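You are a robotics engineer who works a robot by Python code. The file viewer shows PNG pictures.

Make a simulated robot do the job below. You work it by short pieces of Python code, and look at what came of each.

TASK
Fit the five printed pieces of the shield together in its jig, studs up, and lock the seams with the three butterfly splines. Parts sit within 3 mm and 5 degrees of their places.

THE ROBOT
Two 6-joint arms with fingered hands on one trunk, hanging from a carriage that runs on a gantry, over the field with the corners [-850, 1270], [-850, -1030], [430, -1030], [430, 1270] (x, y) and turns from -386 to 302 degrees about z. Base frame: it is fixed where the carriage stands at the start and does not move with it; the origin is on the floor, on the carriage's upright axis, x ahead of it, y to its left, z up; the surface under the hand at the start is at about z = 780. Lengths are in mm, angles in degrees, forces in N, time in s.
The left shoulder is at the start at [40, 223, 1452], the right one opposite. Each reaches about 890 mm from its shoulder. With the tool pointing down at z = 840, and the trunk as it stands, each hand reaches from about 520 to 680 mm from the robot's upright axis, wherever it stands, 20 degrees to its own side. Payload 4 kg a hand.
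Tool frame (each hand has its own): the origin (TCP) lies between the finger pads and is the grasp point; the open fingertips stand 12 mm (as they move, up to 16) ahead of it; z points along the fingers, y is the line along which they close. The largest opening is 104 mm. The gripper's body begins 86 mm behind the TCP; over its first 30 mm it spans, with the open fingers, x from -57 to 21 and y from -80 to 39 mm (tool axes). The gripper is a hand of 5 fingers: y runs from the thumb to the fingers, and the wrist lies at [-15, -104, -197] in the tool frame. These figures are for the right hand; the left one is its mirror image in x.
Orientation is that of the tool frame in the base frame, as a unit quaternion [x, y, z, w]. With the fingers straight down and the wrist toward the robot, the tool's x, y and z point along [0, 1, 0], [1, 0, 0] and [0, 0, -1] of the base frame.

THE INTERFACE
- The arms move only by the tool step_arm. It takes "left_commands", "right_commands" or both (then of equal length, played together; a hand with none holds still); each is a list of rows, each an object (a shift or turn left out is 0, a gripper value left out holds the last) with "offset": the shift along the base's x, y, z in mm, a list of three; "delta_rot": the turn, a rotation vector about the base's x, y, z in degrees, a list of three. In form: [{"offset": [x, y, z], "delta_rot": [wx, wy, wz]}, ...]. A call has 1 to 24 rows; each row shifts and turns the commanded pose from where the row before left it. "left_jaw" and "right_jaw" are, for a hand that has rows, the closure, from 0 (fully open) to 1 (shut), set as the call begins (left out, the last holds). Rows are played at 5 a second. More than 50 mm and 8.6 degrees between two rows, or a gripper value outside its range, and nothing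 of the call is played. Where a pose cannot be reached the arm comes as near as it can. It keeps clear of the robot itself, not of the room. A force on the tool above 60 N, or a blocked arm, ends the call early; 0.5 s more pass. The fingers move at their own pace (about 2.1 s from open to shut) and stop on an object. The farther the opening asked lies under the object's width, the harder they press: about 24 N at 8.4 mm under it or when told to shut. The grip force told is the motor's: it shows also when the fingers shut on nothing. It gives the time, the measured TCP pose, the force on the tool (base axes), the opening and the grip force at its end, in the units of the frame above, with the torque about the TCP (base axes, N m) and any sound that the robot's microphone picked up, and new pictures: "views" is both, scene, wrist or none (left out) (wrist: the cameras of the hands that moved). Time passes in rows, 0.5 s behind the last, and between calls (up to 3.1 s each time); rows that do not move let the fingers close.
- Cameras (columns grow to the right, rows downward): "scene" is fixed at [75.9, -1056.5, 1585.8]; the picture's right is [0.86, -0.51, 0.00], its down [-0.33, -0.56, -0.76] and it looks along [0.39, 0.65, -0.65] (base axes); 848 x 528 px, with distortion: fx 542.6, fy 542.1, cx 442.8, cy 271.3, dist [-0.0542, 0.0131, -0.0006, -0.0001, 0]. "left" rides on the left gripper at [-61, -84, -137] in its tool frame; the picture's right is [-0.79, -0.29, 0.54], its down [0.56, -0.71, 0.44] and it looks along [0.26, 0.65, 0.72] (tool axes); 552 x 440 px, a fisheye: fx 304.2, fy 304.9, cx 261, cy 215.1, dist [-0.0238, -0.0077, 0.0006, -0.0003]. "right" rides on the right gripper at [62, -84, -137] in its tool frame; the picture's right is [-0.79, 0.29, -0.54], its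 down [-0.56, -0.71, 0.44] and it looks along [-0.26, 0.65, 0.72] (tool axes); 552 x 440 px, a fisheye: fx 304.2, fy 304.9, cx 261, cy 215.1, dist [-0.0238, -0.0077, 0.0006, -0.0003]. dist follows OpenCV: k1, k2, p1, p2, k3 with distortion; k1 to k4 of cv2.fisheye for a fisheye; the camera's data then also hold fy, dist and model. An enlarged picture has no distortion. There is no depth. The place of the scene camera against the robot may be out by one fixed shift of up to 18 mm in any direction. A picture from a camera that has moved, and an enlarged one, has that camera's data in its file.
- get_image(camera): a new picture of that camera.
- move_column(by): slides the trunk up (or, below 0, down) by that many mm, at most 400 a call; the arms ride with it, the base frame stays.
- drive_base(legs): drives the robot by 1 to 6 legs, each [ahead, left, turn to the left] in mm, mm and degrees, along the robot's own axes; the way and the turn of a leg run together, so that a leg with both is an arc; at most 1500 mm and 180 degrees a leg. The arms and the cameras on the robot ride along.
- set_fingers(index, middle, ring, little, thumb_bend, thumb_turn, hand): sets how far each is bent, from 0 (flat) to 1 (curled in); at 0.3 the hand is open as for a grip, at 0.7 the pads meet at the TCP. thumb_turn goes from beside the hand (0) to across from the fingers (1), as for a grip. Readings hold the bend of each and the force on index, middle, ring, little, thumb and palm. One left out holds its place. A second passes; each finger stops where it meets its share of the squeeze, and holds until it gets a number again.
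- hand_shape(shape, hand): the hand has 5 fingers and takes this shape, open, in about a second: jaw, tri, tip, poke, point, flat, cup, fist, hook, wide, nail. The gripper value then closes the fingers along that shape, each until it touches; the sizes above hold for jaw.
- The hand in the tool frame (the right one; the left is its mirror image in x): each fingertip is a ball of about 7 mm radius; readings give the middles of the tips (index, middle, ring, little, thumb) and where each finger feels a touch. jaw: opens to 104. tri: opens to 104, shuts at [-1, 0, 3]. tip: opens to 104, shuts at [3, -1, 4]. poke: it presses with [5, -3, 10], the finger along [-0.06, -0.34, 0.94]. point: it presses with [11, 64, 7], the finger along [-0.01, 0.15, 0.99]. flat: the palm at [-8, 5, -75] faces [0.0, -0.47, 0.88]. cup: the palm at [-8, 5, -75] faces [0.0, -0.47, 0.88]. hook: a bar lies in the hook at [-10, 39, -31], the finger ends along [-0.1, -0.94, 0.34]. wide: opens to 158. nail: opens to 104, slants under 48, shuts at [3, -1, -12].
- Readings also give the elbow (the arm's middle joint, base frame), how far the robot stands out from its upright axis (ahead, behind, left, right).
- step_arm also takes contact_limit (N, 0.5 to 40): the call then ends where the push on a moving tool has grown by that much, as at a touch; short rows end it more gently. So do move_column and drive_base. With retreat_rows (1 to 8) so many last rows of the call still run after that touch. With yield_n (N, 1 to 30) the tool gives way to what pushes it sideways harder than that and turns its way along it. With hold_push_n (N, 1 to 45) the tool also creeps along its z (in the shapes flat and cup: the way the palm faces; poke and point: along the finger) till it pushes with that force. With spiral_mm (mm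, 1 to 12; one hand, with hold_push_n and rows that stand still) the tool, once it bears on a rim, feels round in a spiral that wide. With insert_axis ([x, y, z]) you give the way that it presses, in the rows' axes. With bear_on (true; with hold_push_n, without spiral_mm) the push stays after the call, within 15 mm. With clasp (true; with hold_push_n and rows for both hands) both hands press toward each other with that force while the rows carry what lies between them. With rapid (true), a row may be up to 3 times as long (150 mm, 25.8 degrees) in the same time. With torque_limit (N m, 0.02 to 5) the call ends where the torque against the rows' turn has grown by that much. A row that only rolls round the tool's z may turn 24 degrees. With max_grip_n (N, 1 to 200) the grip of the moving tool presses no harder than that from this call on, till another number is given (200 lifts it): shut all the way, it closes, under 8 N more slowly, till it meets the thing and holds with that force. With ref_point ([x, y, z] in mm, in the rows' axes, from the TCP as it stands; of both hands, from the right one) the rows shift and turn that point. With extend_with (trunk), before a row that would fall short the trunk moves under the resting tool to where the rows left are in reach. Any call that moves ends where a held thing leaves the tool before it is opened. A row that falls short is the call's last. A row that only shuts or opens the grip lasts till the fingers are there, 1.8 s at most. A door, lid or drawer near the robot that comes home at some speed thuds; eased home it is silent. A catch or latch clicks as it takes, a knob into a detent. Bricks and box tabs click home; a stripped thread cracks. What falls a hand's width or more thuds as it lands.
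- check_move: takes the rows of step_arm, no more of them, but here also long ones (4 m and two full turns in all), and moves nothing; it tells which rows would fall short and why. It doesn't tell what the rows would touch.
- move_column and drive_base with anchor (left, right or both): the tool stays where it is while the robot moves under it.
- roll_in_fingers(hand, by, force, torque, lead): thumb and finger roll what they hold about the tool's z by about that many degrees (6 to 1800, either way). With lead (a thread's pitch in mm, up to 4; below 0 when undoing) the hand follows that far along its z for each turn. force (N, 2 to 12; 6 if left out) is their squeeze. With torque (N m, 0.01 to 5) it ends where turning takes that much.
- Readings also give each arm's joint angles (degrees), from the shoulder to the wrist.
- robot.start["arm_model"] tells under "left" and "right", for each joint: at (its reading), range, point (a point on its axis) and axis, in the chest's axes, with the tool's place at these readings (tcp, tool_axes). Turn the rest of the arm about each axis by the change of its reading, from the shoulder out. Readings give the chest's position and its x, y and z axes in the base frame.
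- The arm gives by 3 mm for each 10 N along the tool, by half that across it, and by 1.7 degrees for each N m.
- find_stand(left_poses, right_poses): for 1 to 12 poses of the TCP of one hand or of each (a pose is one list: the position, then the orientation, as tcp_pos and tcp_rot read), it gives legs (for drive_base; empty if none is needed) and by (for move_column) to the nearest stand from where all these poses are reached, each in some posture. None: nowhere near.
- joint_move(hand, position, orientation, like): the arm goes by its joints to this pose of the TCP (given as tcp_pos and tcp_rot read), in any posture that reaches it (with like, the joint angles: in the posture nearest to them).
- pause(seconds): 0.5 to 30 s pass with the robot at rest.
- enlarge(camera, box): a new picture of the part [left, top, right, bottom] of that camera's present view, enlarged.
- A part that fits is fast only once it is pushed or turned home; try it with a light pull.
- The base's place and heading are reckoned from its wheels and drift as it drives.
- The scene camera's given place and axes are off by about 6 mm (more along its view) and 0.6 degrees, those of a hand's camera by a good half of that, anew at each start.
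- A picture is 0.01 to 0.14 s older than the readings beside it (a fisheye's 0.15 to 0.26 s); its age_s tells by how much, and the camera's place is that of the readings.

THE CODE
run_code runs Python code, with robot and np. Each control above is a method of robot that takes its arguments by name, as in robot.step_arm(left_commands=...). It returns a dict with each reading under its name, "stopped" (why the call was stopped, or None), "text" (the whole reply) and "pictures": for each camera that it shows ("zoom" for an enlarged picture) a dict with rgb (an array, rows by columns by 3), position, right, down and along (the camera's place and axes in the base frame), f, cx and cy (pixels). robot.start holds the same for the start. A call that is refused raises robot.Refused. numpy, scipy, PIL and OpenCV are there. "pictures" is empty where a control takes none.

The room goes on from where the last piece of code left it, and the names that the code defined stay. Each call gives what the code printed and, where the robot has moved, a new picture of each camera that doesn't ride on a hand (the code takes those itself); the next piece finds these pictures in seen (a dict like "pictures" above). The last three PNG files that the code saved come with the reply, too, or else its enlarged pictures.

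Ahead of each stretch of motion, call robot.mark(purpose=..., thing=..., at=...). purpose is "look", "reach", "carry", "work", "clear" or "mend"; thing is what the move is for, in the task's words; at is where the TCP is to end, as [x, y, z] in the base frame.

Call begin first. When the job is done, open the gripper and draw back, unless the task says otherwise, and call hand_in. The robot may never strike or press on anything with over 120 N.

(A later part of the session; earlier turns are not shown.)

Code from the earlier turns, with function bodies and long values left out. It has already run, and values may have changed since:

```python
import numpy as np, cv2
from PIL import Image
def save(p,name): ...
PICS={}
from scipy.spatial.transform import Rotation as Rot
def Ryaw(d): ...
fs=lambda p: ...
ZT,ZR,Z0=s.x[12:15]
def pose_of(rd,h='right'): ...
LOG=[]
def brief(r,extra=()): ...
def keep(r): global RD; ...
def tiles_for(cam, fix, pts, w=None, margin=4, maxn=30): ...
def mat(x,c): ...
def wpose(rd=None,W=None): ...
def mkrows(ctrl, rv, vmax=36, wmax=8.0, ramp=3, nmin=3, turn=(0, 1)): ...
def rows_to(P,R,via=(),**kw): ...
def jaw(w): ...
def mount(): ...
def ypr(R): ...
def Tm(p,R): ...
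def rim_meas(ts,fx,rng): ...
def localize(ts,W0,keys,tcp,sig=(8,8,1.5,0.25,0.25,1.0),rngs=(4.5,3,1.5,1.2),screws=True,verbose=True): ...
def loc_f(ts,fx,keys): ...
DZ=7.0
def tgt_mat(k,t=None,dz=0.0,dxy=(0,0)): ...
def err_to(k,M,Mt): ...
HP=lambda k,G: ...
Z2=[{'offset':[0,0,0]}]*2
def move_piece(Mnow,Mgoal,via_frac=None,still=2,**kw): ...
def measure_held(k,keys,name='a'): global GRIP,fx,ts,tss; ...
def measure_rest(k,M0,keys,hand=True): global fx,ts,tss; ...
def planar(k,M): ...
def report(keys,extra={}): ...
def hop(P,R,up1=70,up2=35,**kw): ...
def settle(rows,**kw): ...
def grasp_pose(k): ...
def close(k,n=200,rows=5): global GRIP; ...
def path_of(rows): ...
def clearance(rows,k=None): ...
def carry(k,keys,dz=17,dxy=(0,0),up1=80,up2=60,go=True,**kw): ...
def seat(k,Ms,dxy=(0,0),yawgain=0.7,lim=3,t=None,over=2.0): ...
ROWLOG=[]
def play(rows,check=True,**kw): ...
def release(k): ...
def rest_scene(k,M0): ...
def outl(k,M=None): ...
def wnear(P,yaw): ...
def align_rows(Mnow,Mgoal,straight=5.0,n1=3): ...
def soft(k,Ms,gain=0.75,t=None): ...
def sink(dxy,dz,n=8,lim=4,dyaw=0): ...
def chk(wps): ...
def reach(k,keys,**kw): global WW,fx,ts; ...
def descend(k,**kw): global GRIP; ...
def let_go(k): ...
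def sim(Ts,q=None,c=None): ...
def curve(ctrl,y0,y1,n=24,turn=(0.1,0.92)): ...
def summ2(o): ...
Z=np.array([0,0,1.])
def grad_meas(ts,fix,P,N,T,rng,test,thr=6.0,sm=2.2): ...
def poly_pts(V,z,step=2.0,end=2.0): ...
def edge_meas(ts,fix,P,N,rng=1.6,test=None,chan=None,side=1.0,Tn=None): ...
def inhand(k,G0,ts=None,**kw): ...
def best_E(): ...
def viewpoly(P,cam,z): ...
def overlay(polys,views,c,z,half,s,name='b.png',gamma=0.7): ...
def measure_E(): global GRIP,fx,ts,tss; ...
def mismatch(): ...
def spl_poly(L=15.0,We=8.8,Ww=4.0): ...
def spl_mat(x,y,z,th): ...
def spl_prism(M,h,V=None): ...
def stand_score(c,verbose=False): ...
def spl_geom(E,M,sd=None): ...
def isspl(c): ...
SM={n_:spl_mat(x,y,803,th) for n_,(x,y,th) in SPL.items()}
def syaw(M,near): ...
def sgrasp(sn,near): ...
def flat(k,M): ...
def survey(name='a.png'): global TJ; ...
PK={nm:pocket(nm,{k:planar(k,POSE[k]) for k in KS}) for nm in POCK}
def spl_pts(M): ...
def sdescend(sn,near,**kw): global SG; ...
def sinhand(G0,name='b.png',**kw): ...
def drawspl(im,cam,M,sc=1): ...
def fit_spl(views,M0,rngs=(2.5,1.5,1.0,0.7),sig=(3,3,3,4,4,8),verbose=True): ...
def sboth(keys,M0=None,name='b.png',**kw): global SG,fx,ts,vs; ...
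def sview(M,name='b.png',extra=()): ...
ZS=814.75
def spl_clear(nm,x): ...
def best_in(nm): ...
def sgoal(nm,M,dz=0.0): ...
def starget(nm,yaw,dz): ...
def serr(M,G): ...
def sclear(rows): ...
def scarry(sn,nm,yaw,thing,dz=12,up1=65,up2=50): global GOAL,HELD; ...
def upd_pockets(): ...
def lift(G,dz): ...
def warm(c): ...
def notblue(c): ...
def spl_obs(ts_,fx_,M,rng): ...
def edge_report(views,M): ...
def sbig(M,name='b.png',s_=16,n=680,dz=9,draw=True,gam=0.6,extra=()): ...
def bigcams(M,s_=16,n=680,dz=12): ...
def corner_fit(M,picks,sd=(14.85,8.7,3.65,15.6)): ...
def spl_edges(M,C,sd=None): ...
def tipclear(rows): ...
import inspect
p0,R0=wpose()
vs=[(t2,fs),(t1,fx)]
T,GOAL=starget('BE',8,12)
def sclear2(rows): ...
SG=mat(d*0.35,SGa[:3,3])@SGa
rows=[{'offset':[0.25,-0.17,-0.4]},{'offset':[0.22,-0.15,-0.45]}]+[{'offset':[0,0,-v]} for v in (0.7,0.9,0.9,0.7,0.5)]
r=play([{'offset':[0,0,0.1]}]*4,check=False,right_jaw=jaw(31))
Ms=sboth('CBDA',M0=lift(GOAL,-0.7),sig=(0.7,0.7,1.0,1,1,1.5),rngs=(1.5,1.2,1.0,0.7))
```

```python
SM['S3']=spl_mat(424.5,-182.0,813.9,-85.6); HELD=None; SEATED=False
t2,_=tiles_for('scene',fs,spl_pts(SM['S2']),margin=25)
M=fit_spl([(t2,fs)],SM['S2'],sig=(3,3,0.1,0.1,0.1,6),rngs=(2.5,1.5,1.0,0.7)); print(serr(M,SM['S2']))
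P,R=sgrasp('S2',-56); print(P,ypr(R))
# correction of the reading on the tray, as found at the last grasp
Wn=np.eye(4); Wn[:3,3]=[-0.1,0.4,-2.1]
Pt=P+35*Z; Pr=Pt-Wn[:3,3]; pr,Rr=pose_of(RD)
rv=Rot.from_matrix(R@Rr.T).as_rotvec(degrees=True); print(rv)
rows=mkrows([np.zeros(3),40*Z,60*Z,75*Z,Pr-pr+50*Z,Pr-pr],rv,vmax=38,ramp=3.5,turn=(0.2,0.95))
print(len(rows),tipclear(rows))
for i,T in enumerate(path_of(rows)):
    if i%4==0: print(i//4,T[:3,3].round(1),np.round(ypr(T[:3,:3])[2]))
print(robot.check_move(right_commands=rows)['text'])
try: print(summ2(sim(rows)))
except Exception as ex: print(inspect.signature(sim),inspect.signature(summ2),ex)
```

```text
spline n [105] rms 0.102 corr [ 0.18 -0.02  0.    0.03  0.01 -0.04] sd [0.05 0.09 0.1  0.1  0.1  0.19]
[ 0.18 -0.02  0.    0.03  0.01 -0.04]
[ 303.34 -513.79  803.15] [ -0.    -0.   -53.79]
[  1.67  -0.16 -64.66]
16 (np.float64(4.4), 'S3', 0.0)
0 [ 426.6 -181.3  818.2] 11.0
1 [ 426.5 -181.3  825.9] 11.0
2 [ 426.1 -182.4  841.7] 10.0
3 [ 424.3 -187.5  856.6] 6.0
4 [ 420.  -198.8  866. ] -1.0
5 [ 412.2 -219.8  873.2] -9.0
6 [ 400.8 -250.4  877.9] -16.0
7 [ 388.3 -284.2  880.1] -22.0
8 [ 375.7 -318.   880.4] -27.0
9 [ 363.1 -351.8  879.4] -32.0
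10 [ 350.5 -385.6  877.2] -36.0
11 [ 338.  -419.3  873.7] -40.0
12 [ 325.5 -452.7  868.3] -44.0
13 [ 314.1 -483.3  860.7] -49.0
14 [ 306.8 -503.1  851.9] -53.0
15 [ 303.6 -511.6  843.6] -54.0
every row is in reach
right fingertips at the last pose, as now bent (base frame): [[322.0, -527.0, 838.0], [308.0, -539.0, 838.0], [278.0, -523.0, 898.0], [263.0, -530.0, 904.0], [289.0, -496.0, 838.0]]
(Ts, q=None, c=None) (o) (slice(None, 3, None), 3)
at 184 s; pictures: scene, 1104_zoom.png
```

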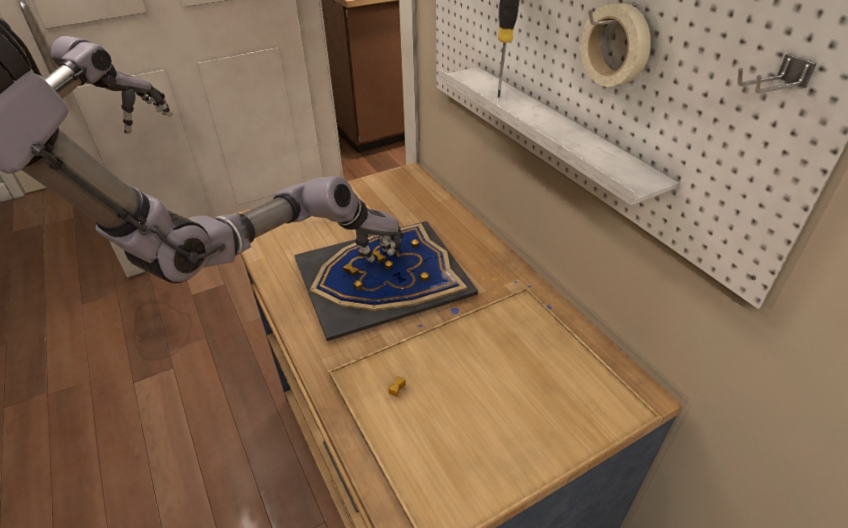

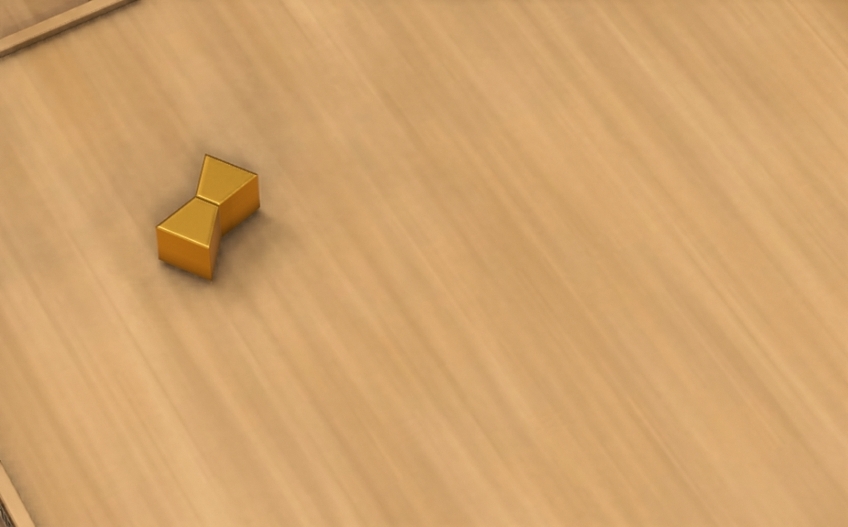

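```python
def sgrasp(sn,near):
    R=Ryaw(syaw(SM[sn],near)+5); return SM[sn][:3,3]-R@np.array([-0.1,-1.9,0.4]),R
P,R=sgrasp('S2',-56); print(P,ypr(R))
Pt=P+35*Z; Pr=Pt-Wn[:3,3]; rv=Rot.from_matrix(R@Rr.T).as_rotvec(degrees=True)
rows=mkrows([np.zeros(3),40*Z,60*Z,75*Z,Pr-pr+50*Z,Pr-pr],rv,vmax=38,ramp=3.5,turn=(0.2,0.95))
print(len(rows),tipclear(rows)); print(summ2(sim(path_of(rows))))
robot.mark(purpose='reach',thing='third butterfly spline',at=P.round(0).tolist())
r=settle(rows); WW=Wn.copy()
print(wpose()[0],ypr(wpose()[1]))
survey()
G0=np.linalg.inv(Tm(*wpose()))@SM['S2']; print('expected',G0[:3,3]); G=sinhand(G0,sig=(3,3,3,0.3,0.3,1.5))
save(robot.get_image(camera='right')['pictures']['right'],'a.png')
```

```text
[ 303.42 -513.96  803.15] [ -0.    -0.   -48.79]
16 (np.float64(4.4), 'S3', 0.0)
end [-18.  24.  97. -15. -76.  91.] err 0 margin 19 sv min 71 end 98 q1 min -18 q5 -78..-45 maxstep 2
t 187.9 stop None pos [ 303.2 -515.4  841.3] yaw -48.42 tilt [-0.41  0.02] F [-1.6, -0.6, 0.0] w 31.1 grip 0.1 ff [0.1, 0.1, 0.1, 0.0, 0.0, 0.0] q [-18.2, 23.9, 0.0, 96.6, -15.1, -75.9, 90.7]
[ 303.1 -515.   839.2] [ -0.41   0.02 -48.42]
C [0.37 0.4  0.07]
B [-0.7   0.12  0.05]
D [ 0.18  0.32 -0.06]
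A [ 0.25 -0.22  0.06]
E [0.17 0.25 0.46]
CB centre [ 352.27 -193.2 ] axis 111.86 halves apart: along 0.02 across 1.04
BE centre [ 424.51 -181.79] axis -86.92 halves apart: along -0.06 across 0.60
AE centre [ 434.52 -261.67] axis 92.85 halves apart: along 0.54 across -0.23
expected [ 1.18 -2.73 36.43]
spline n [80] rms 0.100 corr [ 0.48  1.61  1.17  0.08 -0.07  0.71] sd [0.22 0.33 0.74 0.26 0.26 0.24]
 spline top in tool [ 1.66 -1.11 37.6 ] axes x [ 0.99  0.14 -0.01] z [-0.01  0.01 -1.  ]
at 188 s; pictures: scene, b.png, a.png
```

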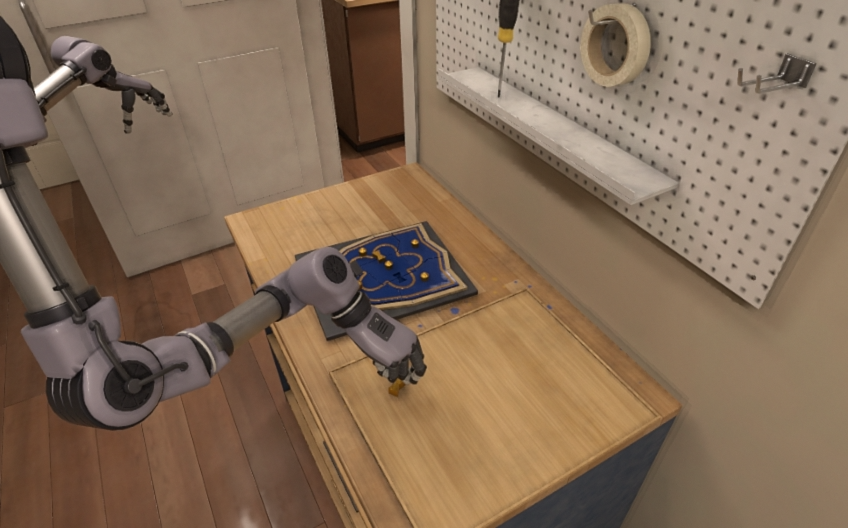

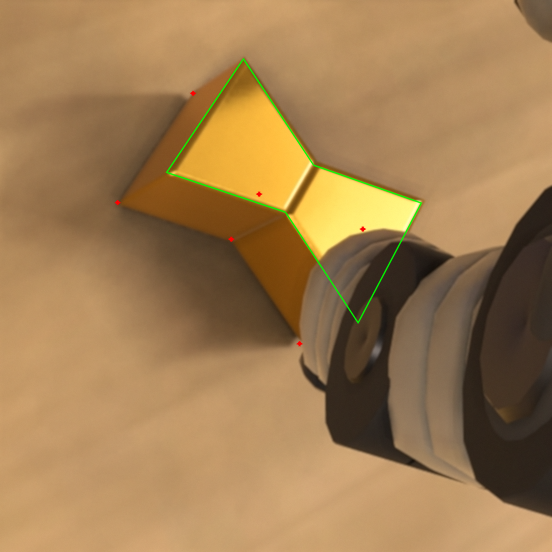

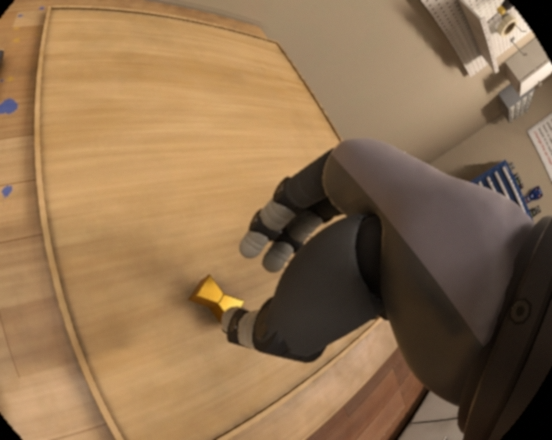

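```python
p,R_=wpose(); ptrue=SM['S2'][:3,3]-R_@G[:3,3]; print(ptrue,p,ptrue-pose_of(RD)[0])
WW[:3,3]+=(ptrue-p)*np.array([0.8,0.8,0.5])
ax=np.degrees(np.arctan2(SM['S2'][1,0],SM['S2'][0,0])); print('axis',ax,'syaw',syaw(SM['S2'],-56),'in tool',np.degrees(np.arctan2(G[1,0],G[0,0])))
yw=ypr(R_)[2]-(np.degrees(np.arctan2(G[1,0],G[0,0]))-6.0); print(yw)
def sgrasp(sn,near):
    R=Ryaw(near); return SM[sn][:3,3]-R@np.array([-0.1,-1.9,0.6]),R
print(sgrasp('S2',yw)[0],ypr(sgrasp('S2',yw)[1]))
sdescend('S2',yw,contact_limit=4)
```

```text
[ 301.67 -514.1   840.37] [ 303.1 -515.   839.2] [-1.53  1.3  -0.93]
axis 34.14028251585786 syaw -55.85971748414214 in tool 8.148845607047257
-50.5655013862981
[ 303.43 -513.95  803.35] [  0.   -0.  -48.5]
t 190.2 stop None pos [ 303.8 -514.   805.3] yaw -48.53 tilt [-0.07 -0.21] F [0.1, 0.2, 0.0] w 31.1 grip 0.0 ff [0.0, 0.1, 0.1, 0.0, 0.0, 0.0] q [-16.1, 21.2, 0.0, 88.6, -18.0, -69.4, 91.8]
spline n [72] rms 0.147 corr [-0.13 -0.95 -0.57  0.24  0.01  1.07] sd [0.34 0.57 1.05 0.27 0.25 0.33]
 spline top in tool [-0.29 -1.47  0.46] axes x [ 0.99  0.15 -0.  ] z [-0.    0.01 -1.  ]
at 190 s; pictures: scene, b.png
```

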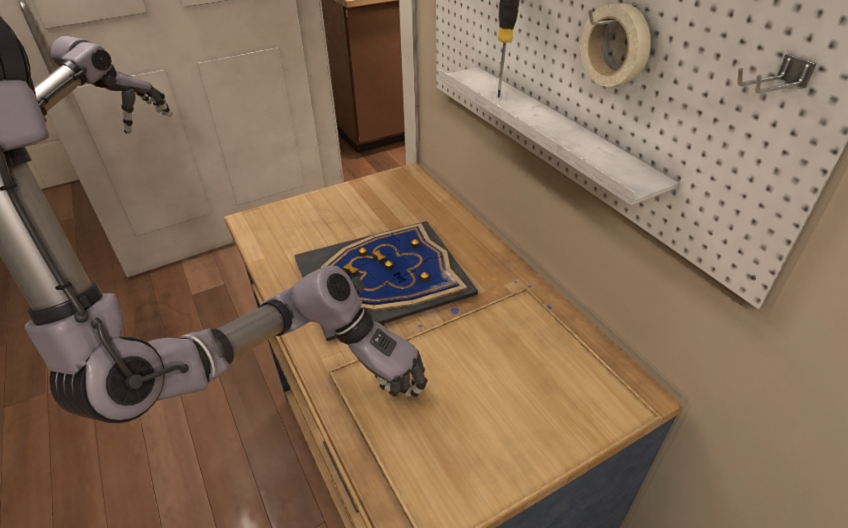

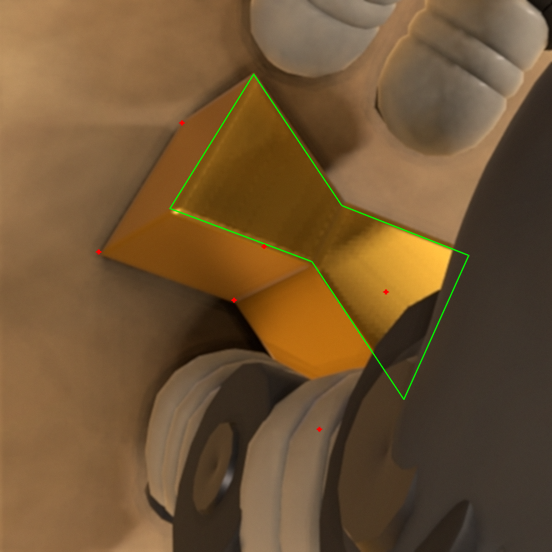

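```python
import types,dis
touched={'p0','R0','b','s','rv','rows','M','T','P','R','G','G0','d','e','ax','yw','f','im','a','w','i','kw','dp','dq','pr','Rr','Pr','Pt','Wn','pre','M2','M3','Mb','SGk','SGa','Tprev','t1','t2','sn','pn','p','R_','V','rd','up1','up2','r','ptrue','Wold','ex'}
def gl(co):
    s_={x.argval for x in dis.get_instructions(co) if x.opname=='LOAD_GLOBAL'}
    for c_ in co.co_consts:
        if isinstance(c_,types.CodeType): s_|=gl(c_)
    return s_
for n_,fn in list(globals().items()):
    if isinstance(fn,types.FunctionType) and fn.__globals__ is globals():
        u=gl(fn.__code__)&touched
        if u: print(n_,u)
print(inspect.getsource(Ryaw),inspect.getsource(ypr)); print(R0.round(4))
```

```text
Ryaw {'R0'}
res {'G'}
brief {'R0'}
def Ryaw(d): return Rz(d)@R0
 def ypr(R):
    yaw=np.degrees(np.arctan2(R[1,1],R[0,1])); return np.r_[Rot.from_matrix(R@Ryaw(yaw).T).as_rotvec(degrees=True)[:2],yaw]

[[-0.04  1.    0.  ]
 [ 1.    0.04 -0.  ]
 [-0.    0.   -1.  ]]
at 190 s; pictures: none, as the robot has not moved
```

```python
R0=np.array([[0,1,0],[1,0,0],[0,0,-1.]])
print(ypr(wpose()[1]))
r=play([{'offset':[0,0,0]}]*6,check=False,right_jaw=1.0,max_grip_n=200)
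print(r['right_fingertips'])
G0=SG.copy(); G0[:3,3]=[-0.2,-2.0,0.3]
SG=sinhand(G0,sig=(2,2,1.5,2,2,3)); print(np.degrees(np.arctan2(SG[1,0],SG[0,0])))
```

```text
[ -0.32  -0.12 -48.53]
t 192.4 stop None pos [ 303.7 -514.1  805.3] yaw -48.53 tilt [-0.32 -0.12] F [0.1, 0.3, 0.2] w 6.6 grip 24.1 ff [11.5, 10.7, 0.0, 0.0, 22.3, 0.0] q [-16.1, 21.2, 0.0, 88.6, -17.9, -69.4, 91.8]
[[5.9, 10.1, 3.8], [-10.1, 8.3, 4.6], [-27.5, -7.6, -62.6], [-42.1, -9.5, -68.4], [0.9, -11.3, 1.7]]
spline n [50] rms 0.075 corr [ 0.54  0.45 -1.35  3.95 -0.39 -4.79] sd [0.31 0.5  0.87 0.74 0.52 0.4 ]
 spline top in tool [ 0.34 -1.55 -1.05] axes x [1.   0.06 0.01] z [ 0.01  0.08 -1.  ]
3.585256461121389
at 192 s; pictures: scene, b.png
```

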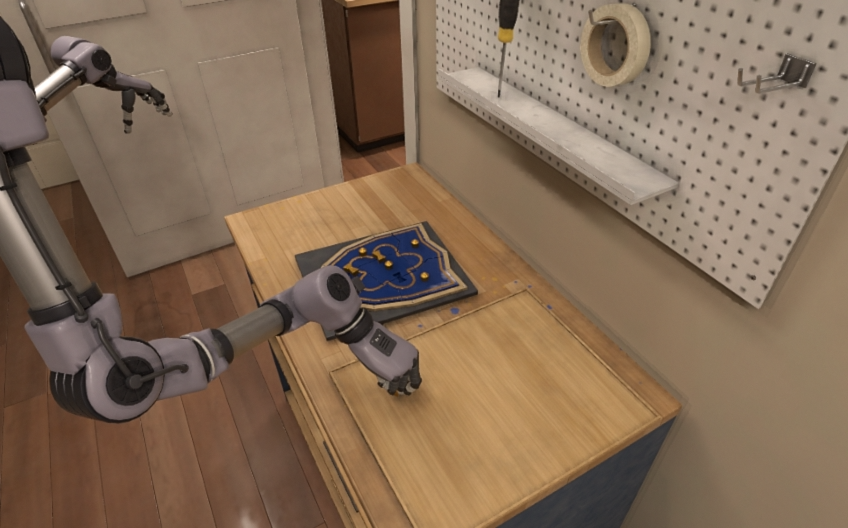

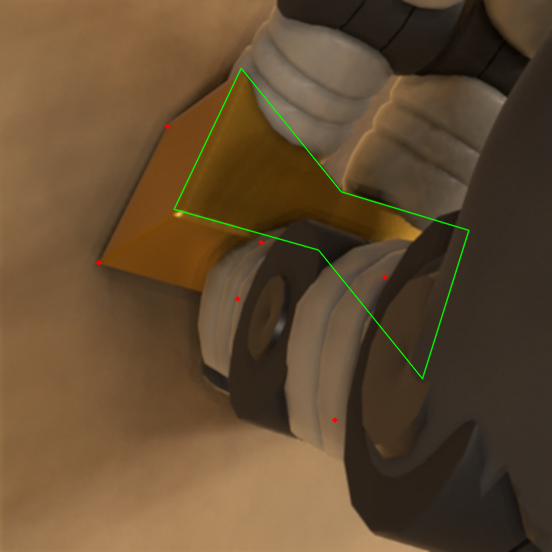

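```python
SG=Tm(np.array([0,-1.9,0.8]),Rot.from_rotvec([2.2,0,4.0],degrees=True).as_matrix()@np.diag([1,-1,-1.])); print(SG.round(3))
upd_pockets(); HELD='S2'
T,GOAL=starget('AE',7,12); print(T[:3,3],ypr(T[:3,:3]))
WW=wnear(T[:3,3],ypr(T[:3,:3])[2])
p,_=wpose(); P=T[:3,3]; print(p)
for up1,up2 in [(65,50),(70,70)]:
    rows=rows_to(P,T[:3,:3],via=[p+0.6*up1*Z,p+up1*Z,P+up2*Z,P+0.5*up2*Z],turn=(0.15,0.8),vmax=34,ramp=3.5); print(len(rows),sclear2(rows),tipclear(rows[3:]) if False else '',summ2(sim(path_of(rows))))
```

```text
[[ 1.    0.07 -0.    0.  ]
 [ 0.07 -1.    0.04 -1.9 ]
 [ 0.   -0.04 -1.    0.8 ]
 [ 0.    0.    0.    1.  ]]
CB [ 352.37 -193.15  112.17] 0.362076498863947
BE [ 424.4  -181.83  -86.36] 0.4524418577327003
AE [ 434.54 -261.66   92.94] 0.38440471379485514
[ 436.39 -261.43  827.62] [ 0.19 -2.19  6.94]
[ 303.86 -512.82  804.26]
14 (np.float64(10.840088222178366), 'E', 13.75, array([ 434.5, -261.7,  826.8]))  end [ 12.   5.  70. -13. -47.  30.] err 0 margin 28 sv min 77 end 77 q1 min -17 q5 -73..-47 maxstep 2
14 (np.float64(10.840088222178736), 'E', 13.75, array([ 434.5, -261.7,  826.8]))  end [ 12.   5.  70. -13. -47.  30.] err 0 margin 28 sv min 77 end 77 q1 min -17 q5 -74..-47 maxstep 2
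at 192 s; pictures: none, as the robot has not moved
```

```python
SEATED=False
Ms=scarry('S2','AE',7,'third butterfly spline',up1=65,up2=55)
M2=fit_spl(vs,Ms,sig=(1.5,1.5,1.5,4,4,4),rngs=(1.0,0.8,0.6)); print(serr(M2,GOAL))
sbig(M2,extra=[np.c_[PK['AE'][2],np.full(8,ZT+DZ-0.55)]],dz=12)
```

```text
[ 436.39 -261.43  827.62] [ 0.19 -2.19  6.94]
14 clear 10.84008822217902
t 195.7 stop None pos [ 436.3 -262.   828.1] yaw 6.98 tilt [-0.21 -1.8 ] F [1.0, -0.5, -0.1] w 6.6 grip 24.0 ff [11.5, 10.7, 0.0, 0.0, 22.4, 0.0] q [12.8, 5.6, 0.0, 69.6, -13.3, -47.3, 30.0]
localize n 1289 rim 150 screws 6 rms 0.079 corr [ 0.7   0.84  0.16 -0.04  0.07 -0.03] sd [0.03 0.02 0.03 0.02 0.02 0.01]
tiles 10 tool [ 437.36 -260.94  827.09] [-0.14 -1.81  6.96] reading [ 436.3 -262.   828.1] [-0.21 -1.8   6.98]
spline n [59, 45] rms 0.139 corr [ 0.77 -0.16  0.56  0.99  0.67  1.1 ] sd [0.08 0.06 0.09 0.31 0.6  0.32]
 spline top [ 436.27 -261.33  826.78] axis 94.05 lean [ 1.05 -0.65] in tool [-0.26 -1.14  0.27]
off [ 1.73  0.32 12.03  0.66  1.05  1.11]
spline n [58, 45] rms 0.136 corr [ 0.    0.    0.01 -0.    0.01  0.04] sd [0.08 0.06 0.09 0.31 0.6  0.32]
[ 1.74  0.33 12.04  0.65  1.06  1.15]
at 196 s; pictures: scene, a.png, b.png
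```

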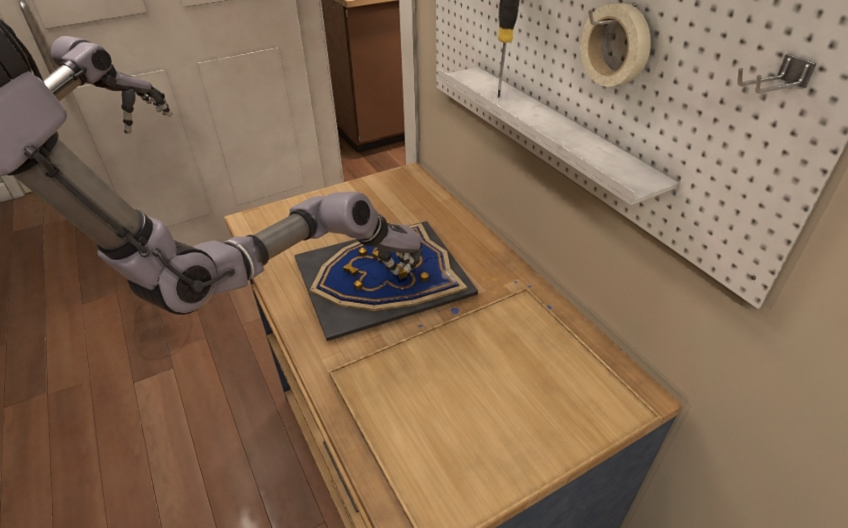

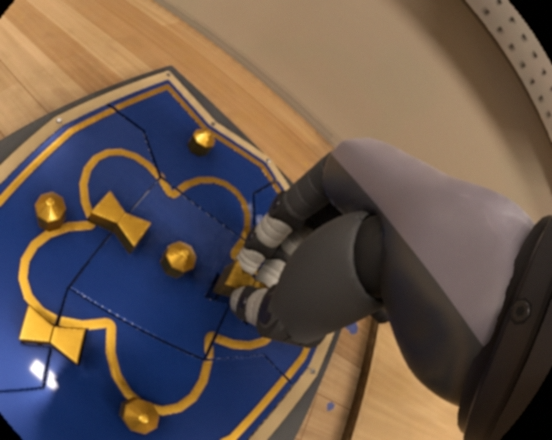

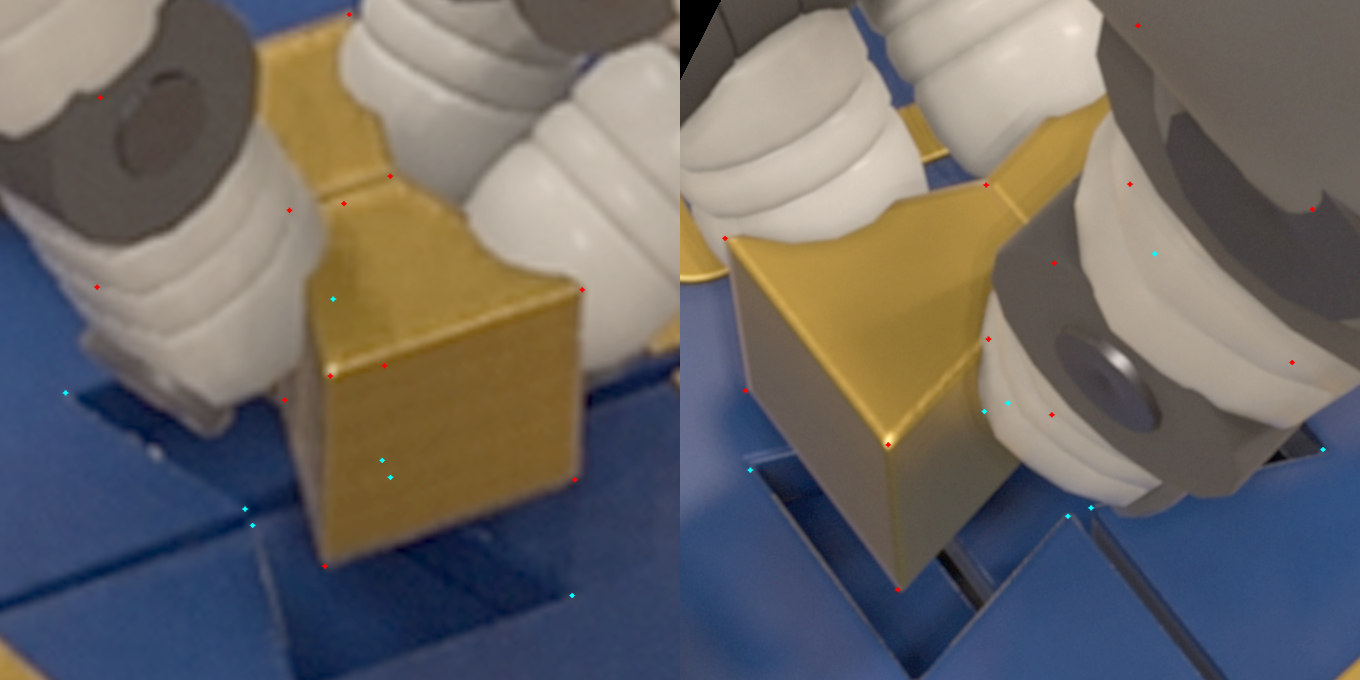

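```python
Ms=mat(np.array([0.05,0,0,-0.15,-0.45,0]),M2[:3,3])@M2; SG=np.linalg.inv(Tm(*wpose()))@Ms; SGa=SG.copy()
play(align_rows(Ms,lift(GOAL,5.9),straight=3.6)+Z2,contact_limit=3)
Ms=sboth('CBDA',sig=(0.7,0.7,0.7,0.7,0.7,1),rngs=(1.0,0.7))
for Mx in (Ms,Tm(*wpose())@SGa): print('off',serr(Mx,GOAL),'bottom',(Mx@[0,0,-15.6,1]-GOAL@[0,0,-15.6,1])[:3])
sbig(Ms,extra=[np.c_[PK['AE'][2],np.full(8,ZT+DZ-0.55)]],dz=12)
```

```text
t 197.5 stop None pos [ 434.7 -263.2  821.7] yaw 5.53 tilt [-0.46 -2.21] F [0.4, -0.1, 0.3] w 6.6 grip 24.4 ff [11.5, 10.6, 0.0, 0.0, 22.3, 0.0] q [12.6, 5.0, 0.0, 68.3, -15.9, -46.2, 32.9]
localize n 1074 rim 122 screws 4 rms 0.083 corr [-1.96  0.04  0.75 -0.11  0.09 -0.02] sd [0.03 0.03 0.03 0.02 0.02 0.01]
tiles 8 tool [ 435.33 -261.59  821.36] [-0.41 -2.25  5.48] reading [ 434.7 -263.2  821.7] [-0.46 -2.21  5.53]
spline n [59, 42] rms 0.128 corr [-0.24  0.04 -0.11  0.47  0.76 -0.19] sd [0.07 0.06 0.08 0.28 0.44 0.29]
 spline top [ 434.05 -261.92  820.95] axis 92.40 lean [ 0.92 -0.76] in tool [-0.2  -1.32  0.36]
off [-0.49 -0.26  6.2   0.75  0.93 -0.53] bottom [-0.74 -0.06  6.2 ]
off [-0.25 -0.3   6.31  0.29  0.16 -0.34] bottom [-0.3  -0.22  6.31]
at 198 s; pictures: scene, a.png, b.png
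```

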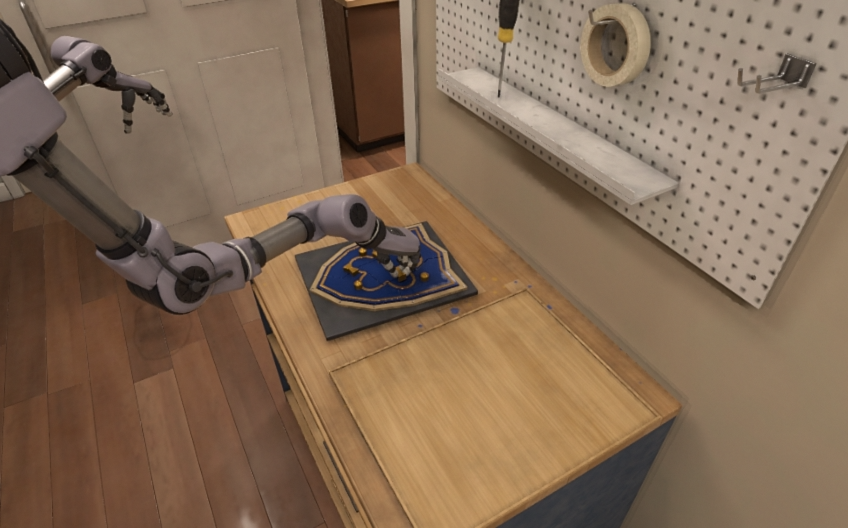

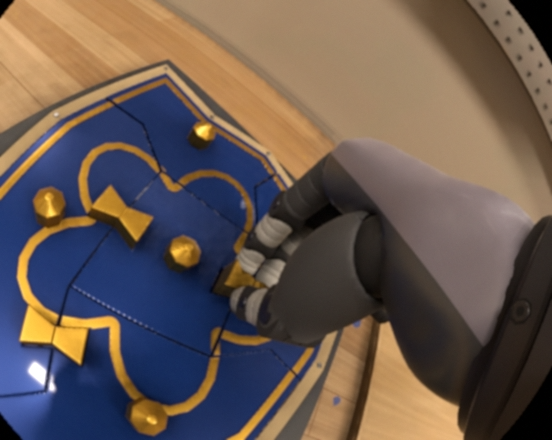

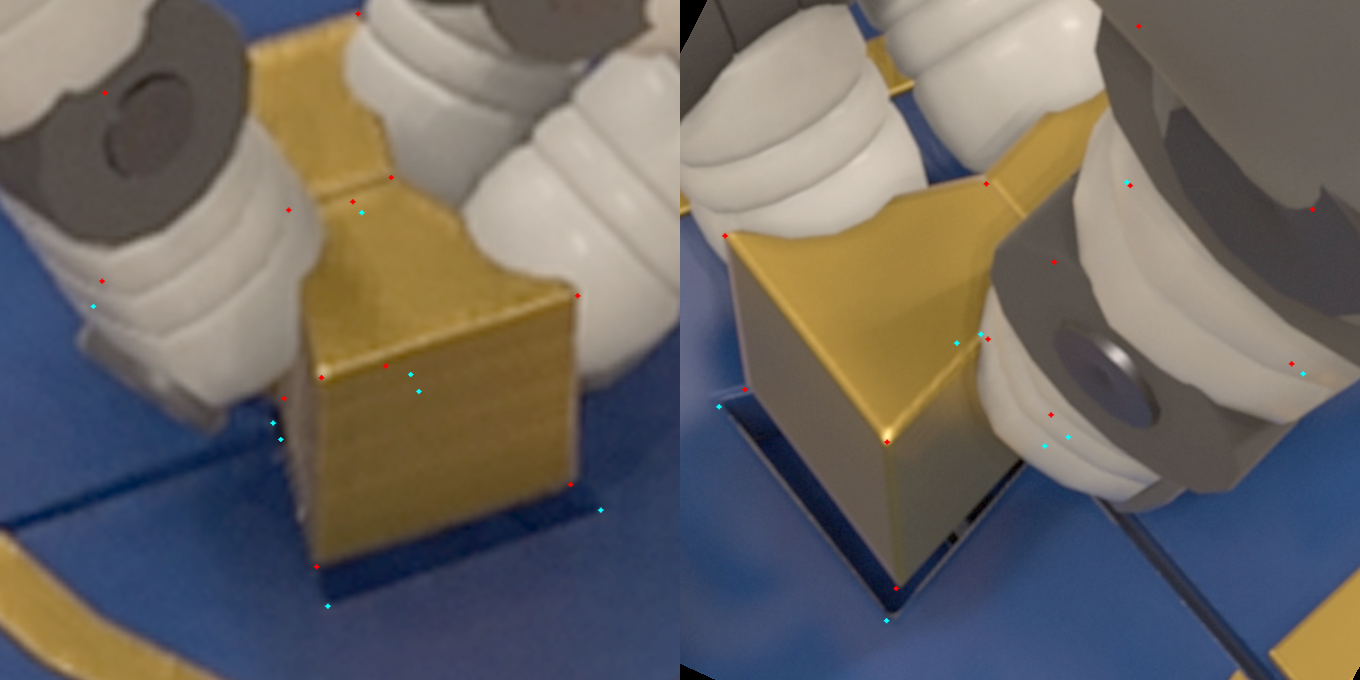

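```python
rows=[{'offset':[0.24,0.03,-0.45]},{'offset':[0.2,0.02,-0.5]}]+[{'offset':[0,0,-v]} for v in (0.7,0.85,0.85,0.65,0.45)]
r=play(rows+Z2,check=False,contact_limit=3.5)
if r['stopped']: r=keep(robot.pause(seconds=0.5)); brief(r)
SEATED=True
Ms=sboth('CBDA',sig=(0.7,0.7,1.0,1,1,1.5),rngs=(1.2,1.0,0.7)); print('off',serr(Ms,GOAL),'bottom',(Ms@[0,0,-15.6,1]-GOAL@[0,0,-15.6,1])[:3])
sbig(Ms,extra=[np.c_[PK['AE'][2],np.full(8,ZT+DZ-0.55)]],dz=9)
```

```text
t 199.6 stop None pos [ 434.9 -262.9  817.2] yaw 5.69 tilt [-0.46 -2.21] F [-0.4, -0.5, 0.0] w 6.5 grip 24.2 ff [11.6, 10.9, 0.1, 0.0, 22.5, 0.1] q [12.8, 5.0, 0.0, 66.9, -16.2, -45.2, 33.2]
localize n 1065 rim 122 screws 4 rms 0.078 corr [-0.31 -0.46  0.16 -0.01  0.11  0.02] sd [0.03 0.02 0.03 0.02 0.02 0.01]
tiles 9 tool [ 435.7  -261.77  816.29] [-0.42 -2.23  5.48] reading [ 434.9 -262.9  817.2] [-0.46 -2.21  5.69]
spline n [40, 32] rms 0.127 corr [ 0.22  0.02  0.09  0.13 -0.79 -0.52] sd [0.07 0.07 0.09 0.32 0.72 0.34]
 spline top [ 434.64 -262.09  815.98] axis 91.89 lean [ 0.15 -0.88] in tool [-0.21 -1.1   0.27]
off [ 0.1  -0.43  1.23  0.87  0.16 -1.05] bottom [ 0.06 -0.19  1.23]
at 200 s; pictures: scene, a.png, b.png
```

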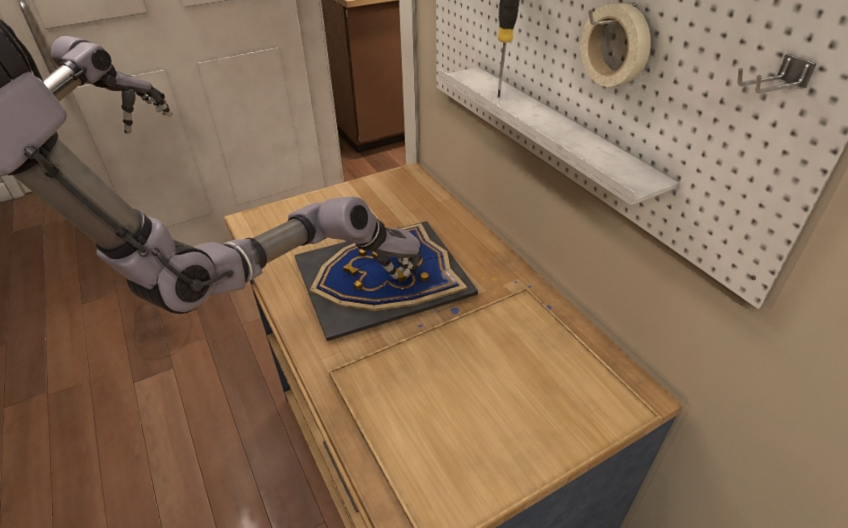

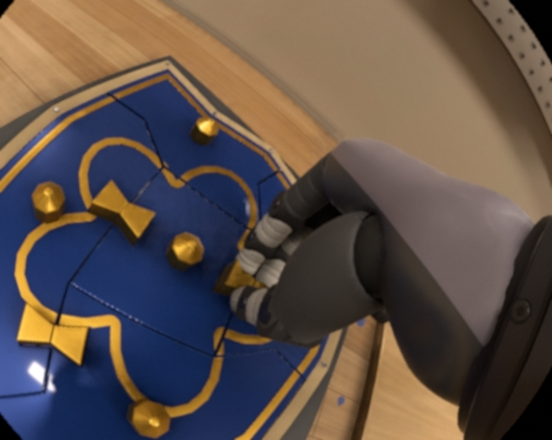

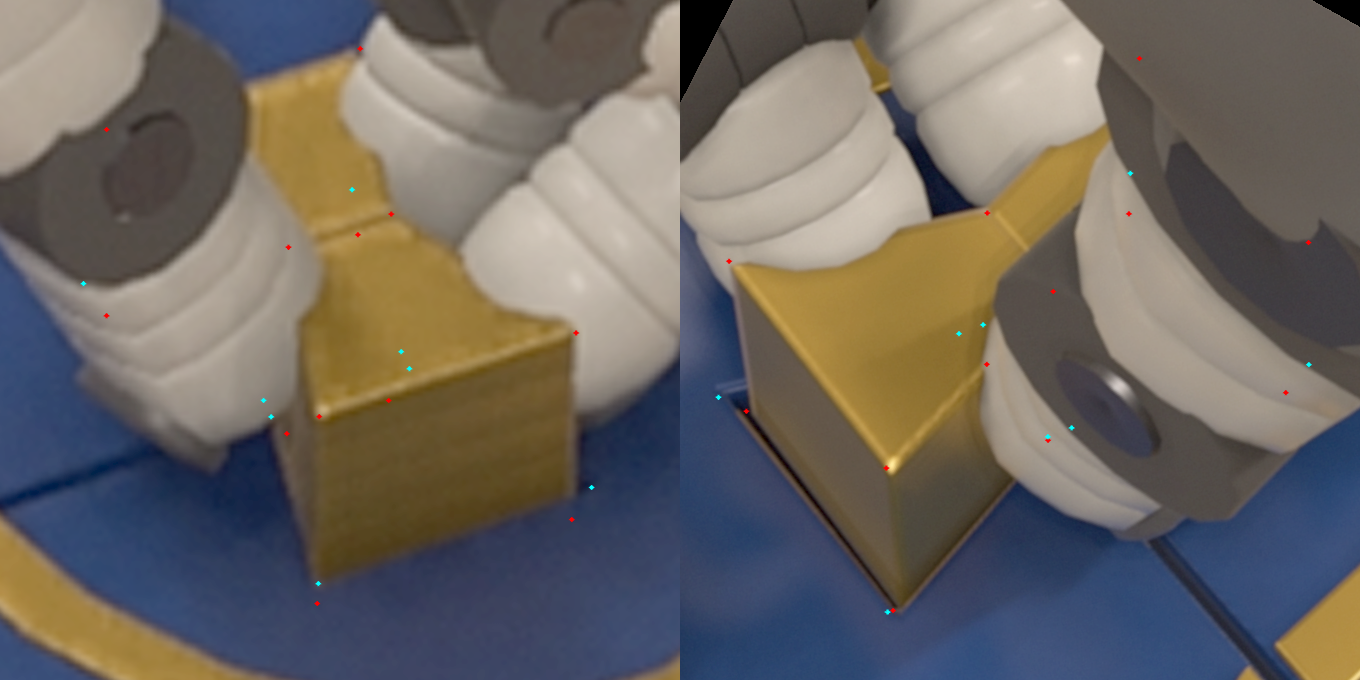

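```python
robot.mark(purpose='clear',thing='third butterfly spline',at=[435,-263,818])
r=play([{'offset':[0,0,0.3]}]*3,check=False,max_grip_n=2)
r=play([{'offset':[0,0,0.15]}]*4,check=False,right_jaw=jaw(26))
print(r['right_fingertips'])
Ms=sboth('CBDA',M0=lift(GOAL,-0.7),sig=(0.7,0.7,1.0,1,1,1.5),rngs=(1.5,1.2,1.0,0.7)); print('off',serr(Ms,GOAL))
sbig(Ms,extra=[np.c_[PK['AE'][2],np.full(8,ZT+DZ-0.55)]],dz=7)
```

```text
t 200.7 stop None pos [ 435.3 -263.   818.5] yaw 5.53 tilt [-0.46 -2.21] F [-0.2, 0.7, -0.2] w 8.3 grip 2.5 ff [2.1, 1.7, 0.1, 0.0, 3.9, 0.0] q [12.8, 5.0, 0.0, 67.2, -16.1, -45.4, 33.1]
t 202.6 stop None pos [ 435.2 -263.   818.4] yaw 5.53 tilt [-0.55 -2.14] F [0.9, 0.5, -1.3] w 26.8 grip 0.1 ff [0.0, 0.0, 0.0, 0.0, 0.0, 0.0] q [12.8, 5.0, 0.0, 67.2, -16.1, -45.4, 33.1]
[[7.0, 20.1, 4.0], [-9.8, 19.7, 3.7], [-25.7, -6.8, -56.8], [-42.4, -9.9, -62.8], [0.5, -21.3, 3.4]]
localize n 1014 rim 116 screws 4 rms 0.097 corr [-0.71  0.64 -0.02 -0.01  0.02  0.12] sd [0.03 0.03 0.04 0.02 0.02 0.01]
tiles 9 tool [ 435.91 -261.81  817.28] [-0.45 -2.26  5.47] reading [ 435.2 -263.   818.4] [-0.55 -2.14  5.53]
spline n [57, 55] rms 0.154 corr [-0.31 -0.12 -0.18  0.89 -1.25 -0.95] sd [0.06 0.06 0.08 0.29 0.58 0.24]
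 spline top [ 434.23 -261.78  813.87] axis 92.00 lean [-1.26 -0.88] in tool [ 0.23 -1.8   3.34]
off [-0.31 -0.12 -0.88  0.89 -1.25 -0.95]
at 203 s; pictures: scene, a.png, b.png
```

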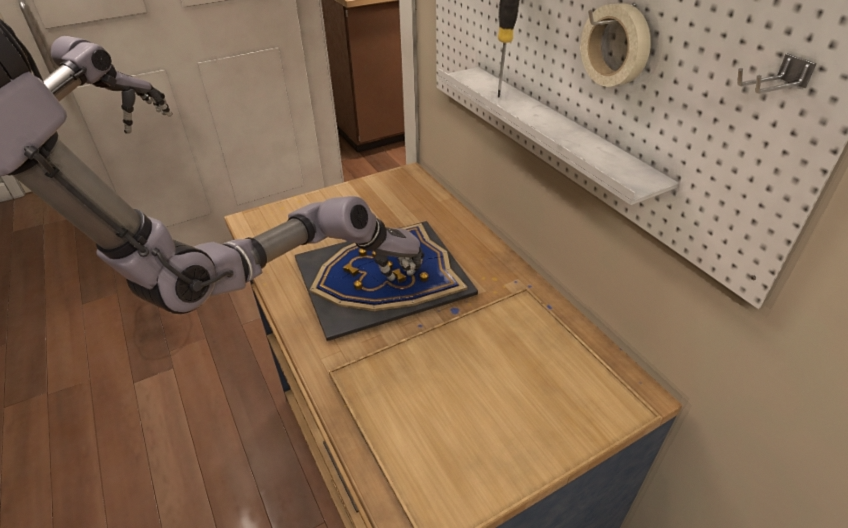

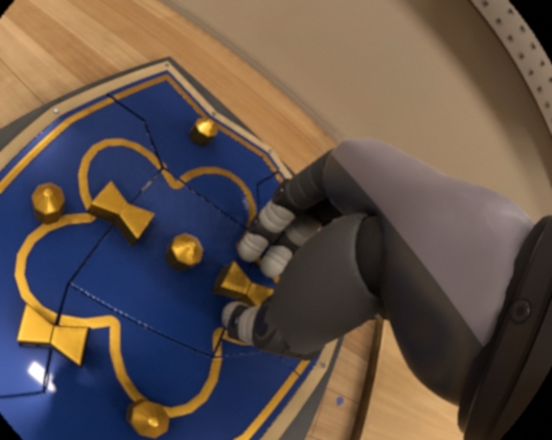

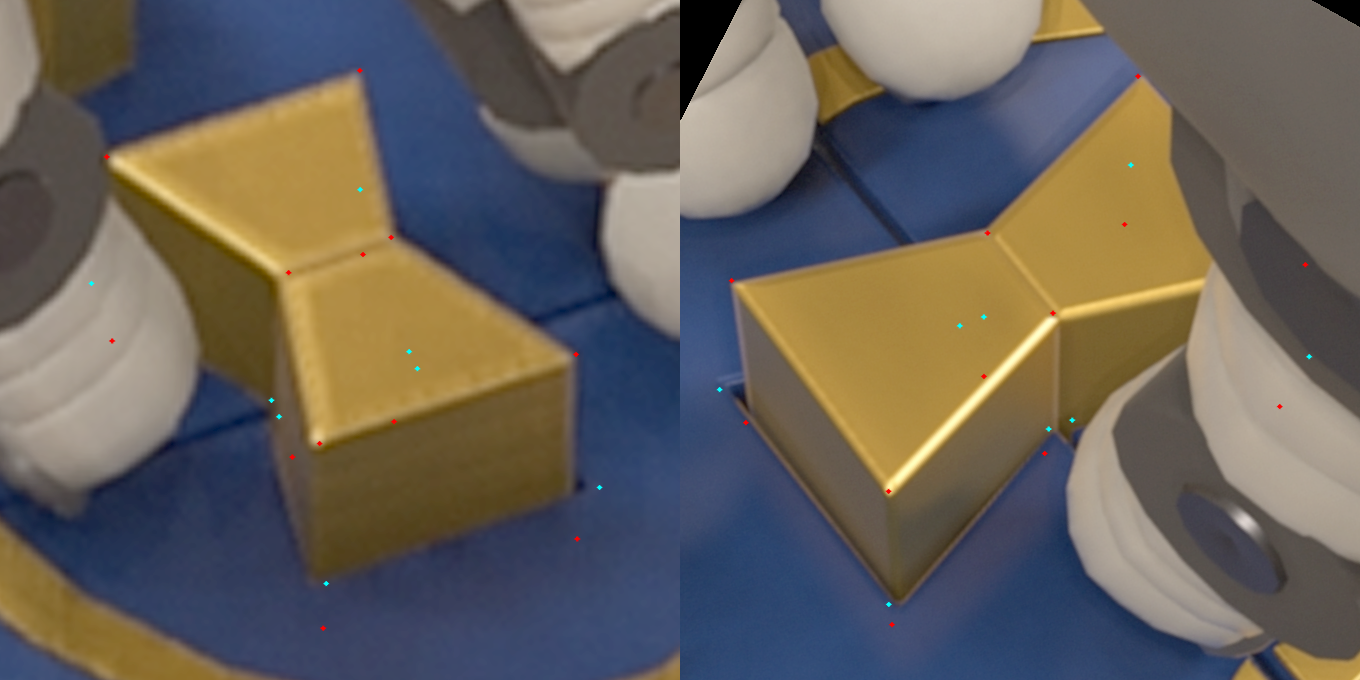

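```python
SM['S2']=spl_mat(434.25,-261.8,813.9,92.0); HELD=None
print(list(PICS.keys()), ZT,DZ,ZS)
import glob,os
fl=sorted(glob.glob('*.png'),key=os.path.getmtime); print(len(fl),[f_ for f_ in fl if 'zoom' not in f_][:80])
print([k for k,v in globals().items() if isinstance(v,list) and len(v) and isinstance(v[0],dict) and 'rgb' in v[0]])
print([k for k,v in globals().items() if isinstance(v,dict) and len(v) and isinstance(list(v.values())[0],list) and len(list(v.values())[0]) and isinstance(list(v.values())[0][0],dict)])
```

```text
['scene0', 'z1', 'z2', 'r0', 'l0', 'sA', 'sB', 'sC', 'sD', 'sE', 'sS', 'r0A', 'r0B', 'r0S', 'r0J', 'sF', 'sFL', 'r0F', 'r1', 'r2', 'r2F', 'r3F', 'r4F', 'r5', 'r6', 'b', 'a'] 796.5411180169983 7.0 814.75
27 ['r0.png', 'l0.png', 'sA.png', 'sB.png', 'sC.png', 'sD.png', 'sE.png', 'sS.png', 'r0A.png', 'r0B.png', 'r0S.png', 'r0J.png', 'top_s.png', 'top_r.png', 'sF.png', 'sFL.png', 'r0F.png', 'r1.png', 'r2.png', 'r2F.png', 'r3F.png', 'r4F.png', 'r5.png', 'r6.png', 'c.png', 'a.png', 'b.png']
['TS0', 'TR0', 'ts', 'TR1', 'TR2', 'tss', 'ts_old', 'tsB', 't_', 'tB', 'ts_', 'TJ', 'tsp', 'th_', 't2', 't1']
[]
at 203 s; pictures: none, as the robot has not moved
```

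```python
ims=[PICS[k]['rgb'] for k in ['sA','sB','sC','sE']]
print([i.shape for i in ims])
Image.fromarray(np.vstack([np.hstack(ims[:2]),np.hstack(ims[2:])])).save('a.png')
Image.fromarray(np.hstack([PICS[k]['rgb'] for k in ['r0A','r0B']]) if PICS['r0A']['rgb'].shape[0]==PICS['r0B']['rgb'].shape[0] else PICS['r0A']['rgb']).save('b.png')
```

```text
[(527, 848, 3), (527, 848, 3), (527, 848, 3), (527, 848, 3)]
at 203 s; pictures: a.png, b.png
```

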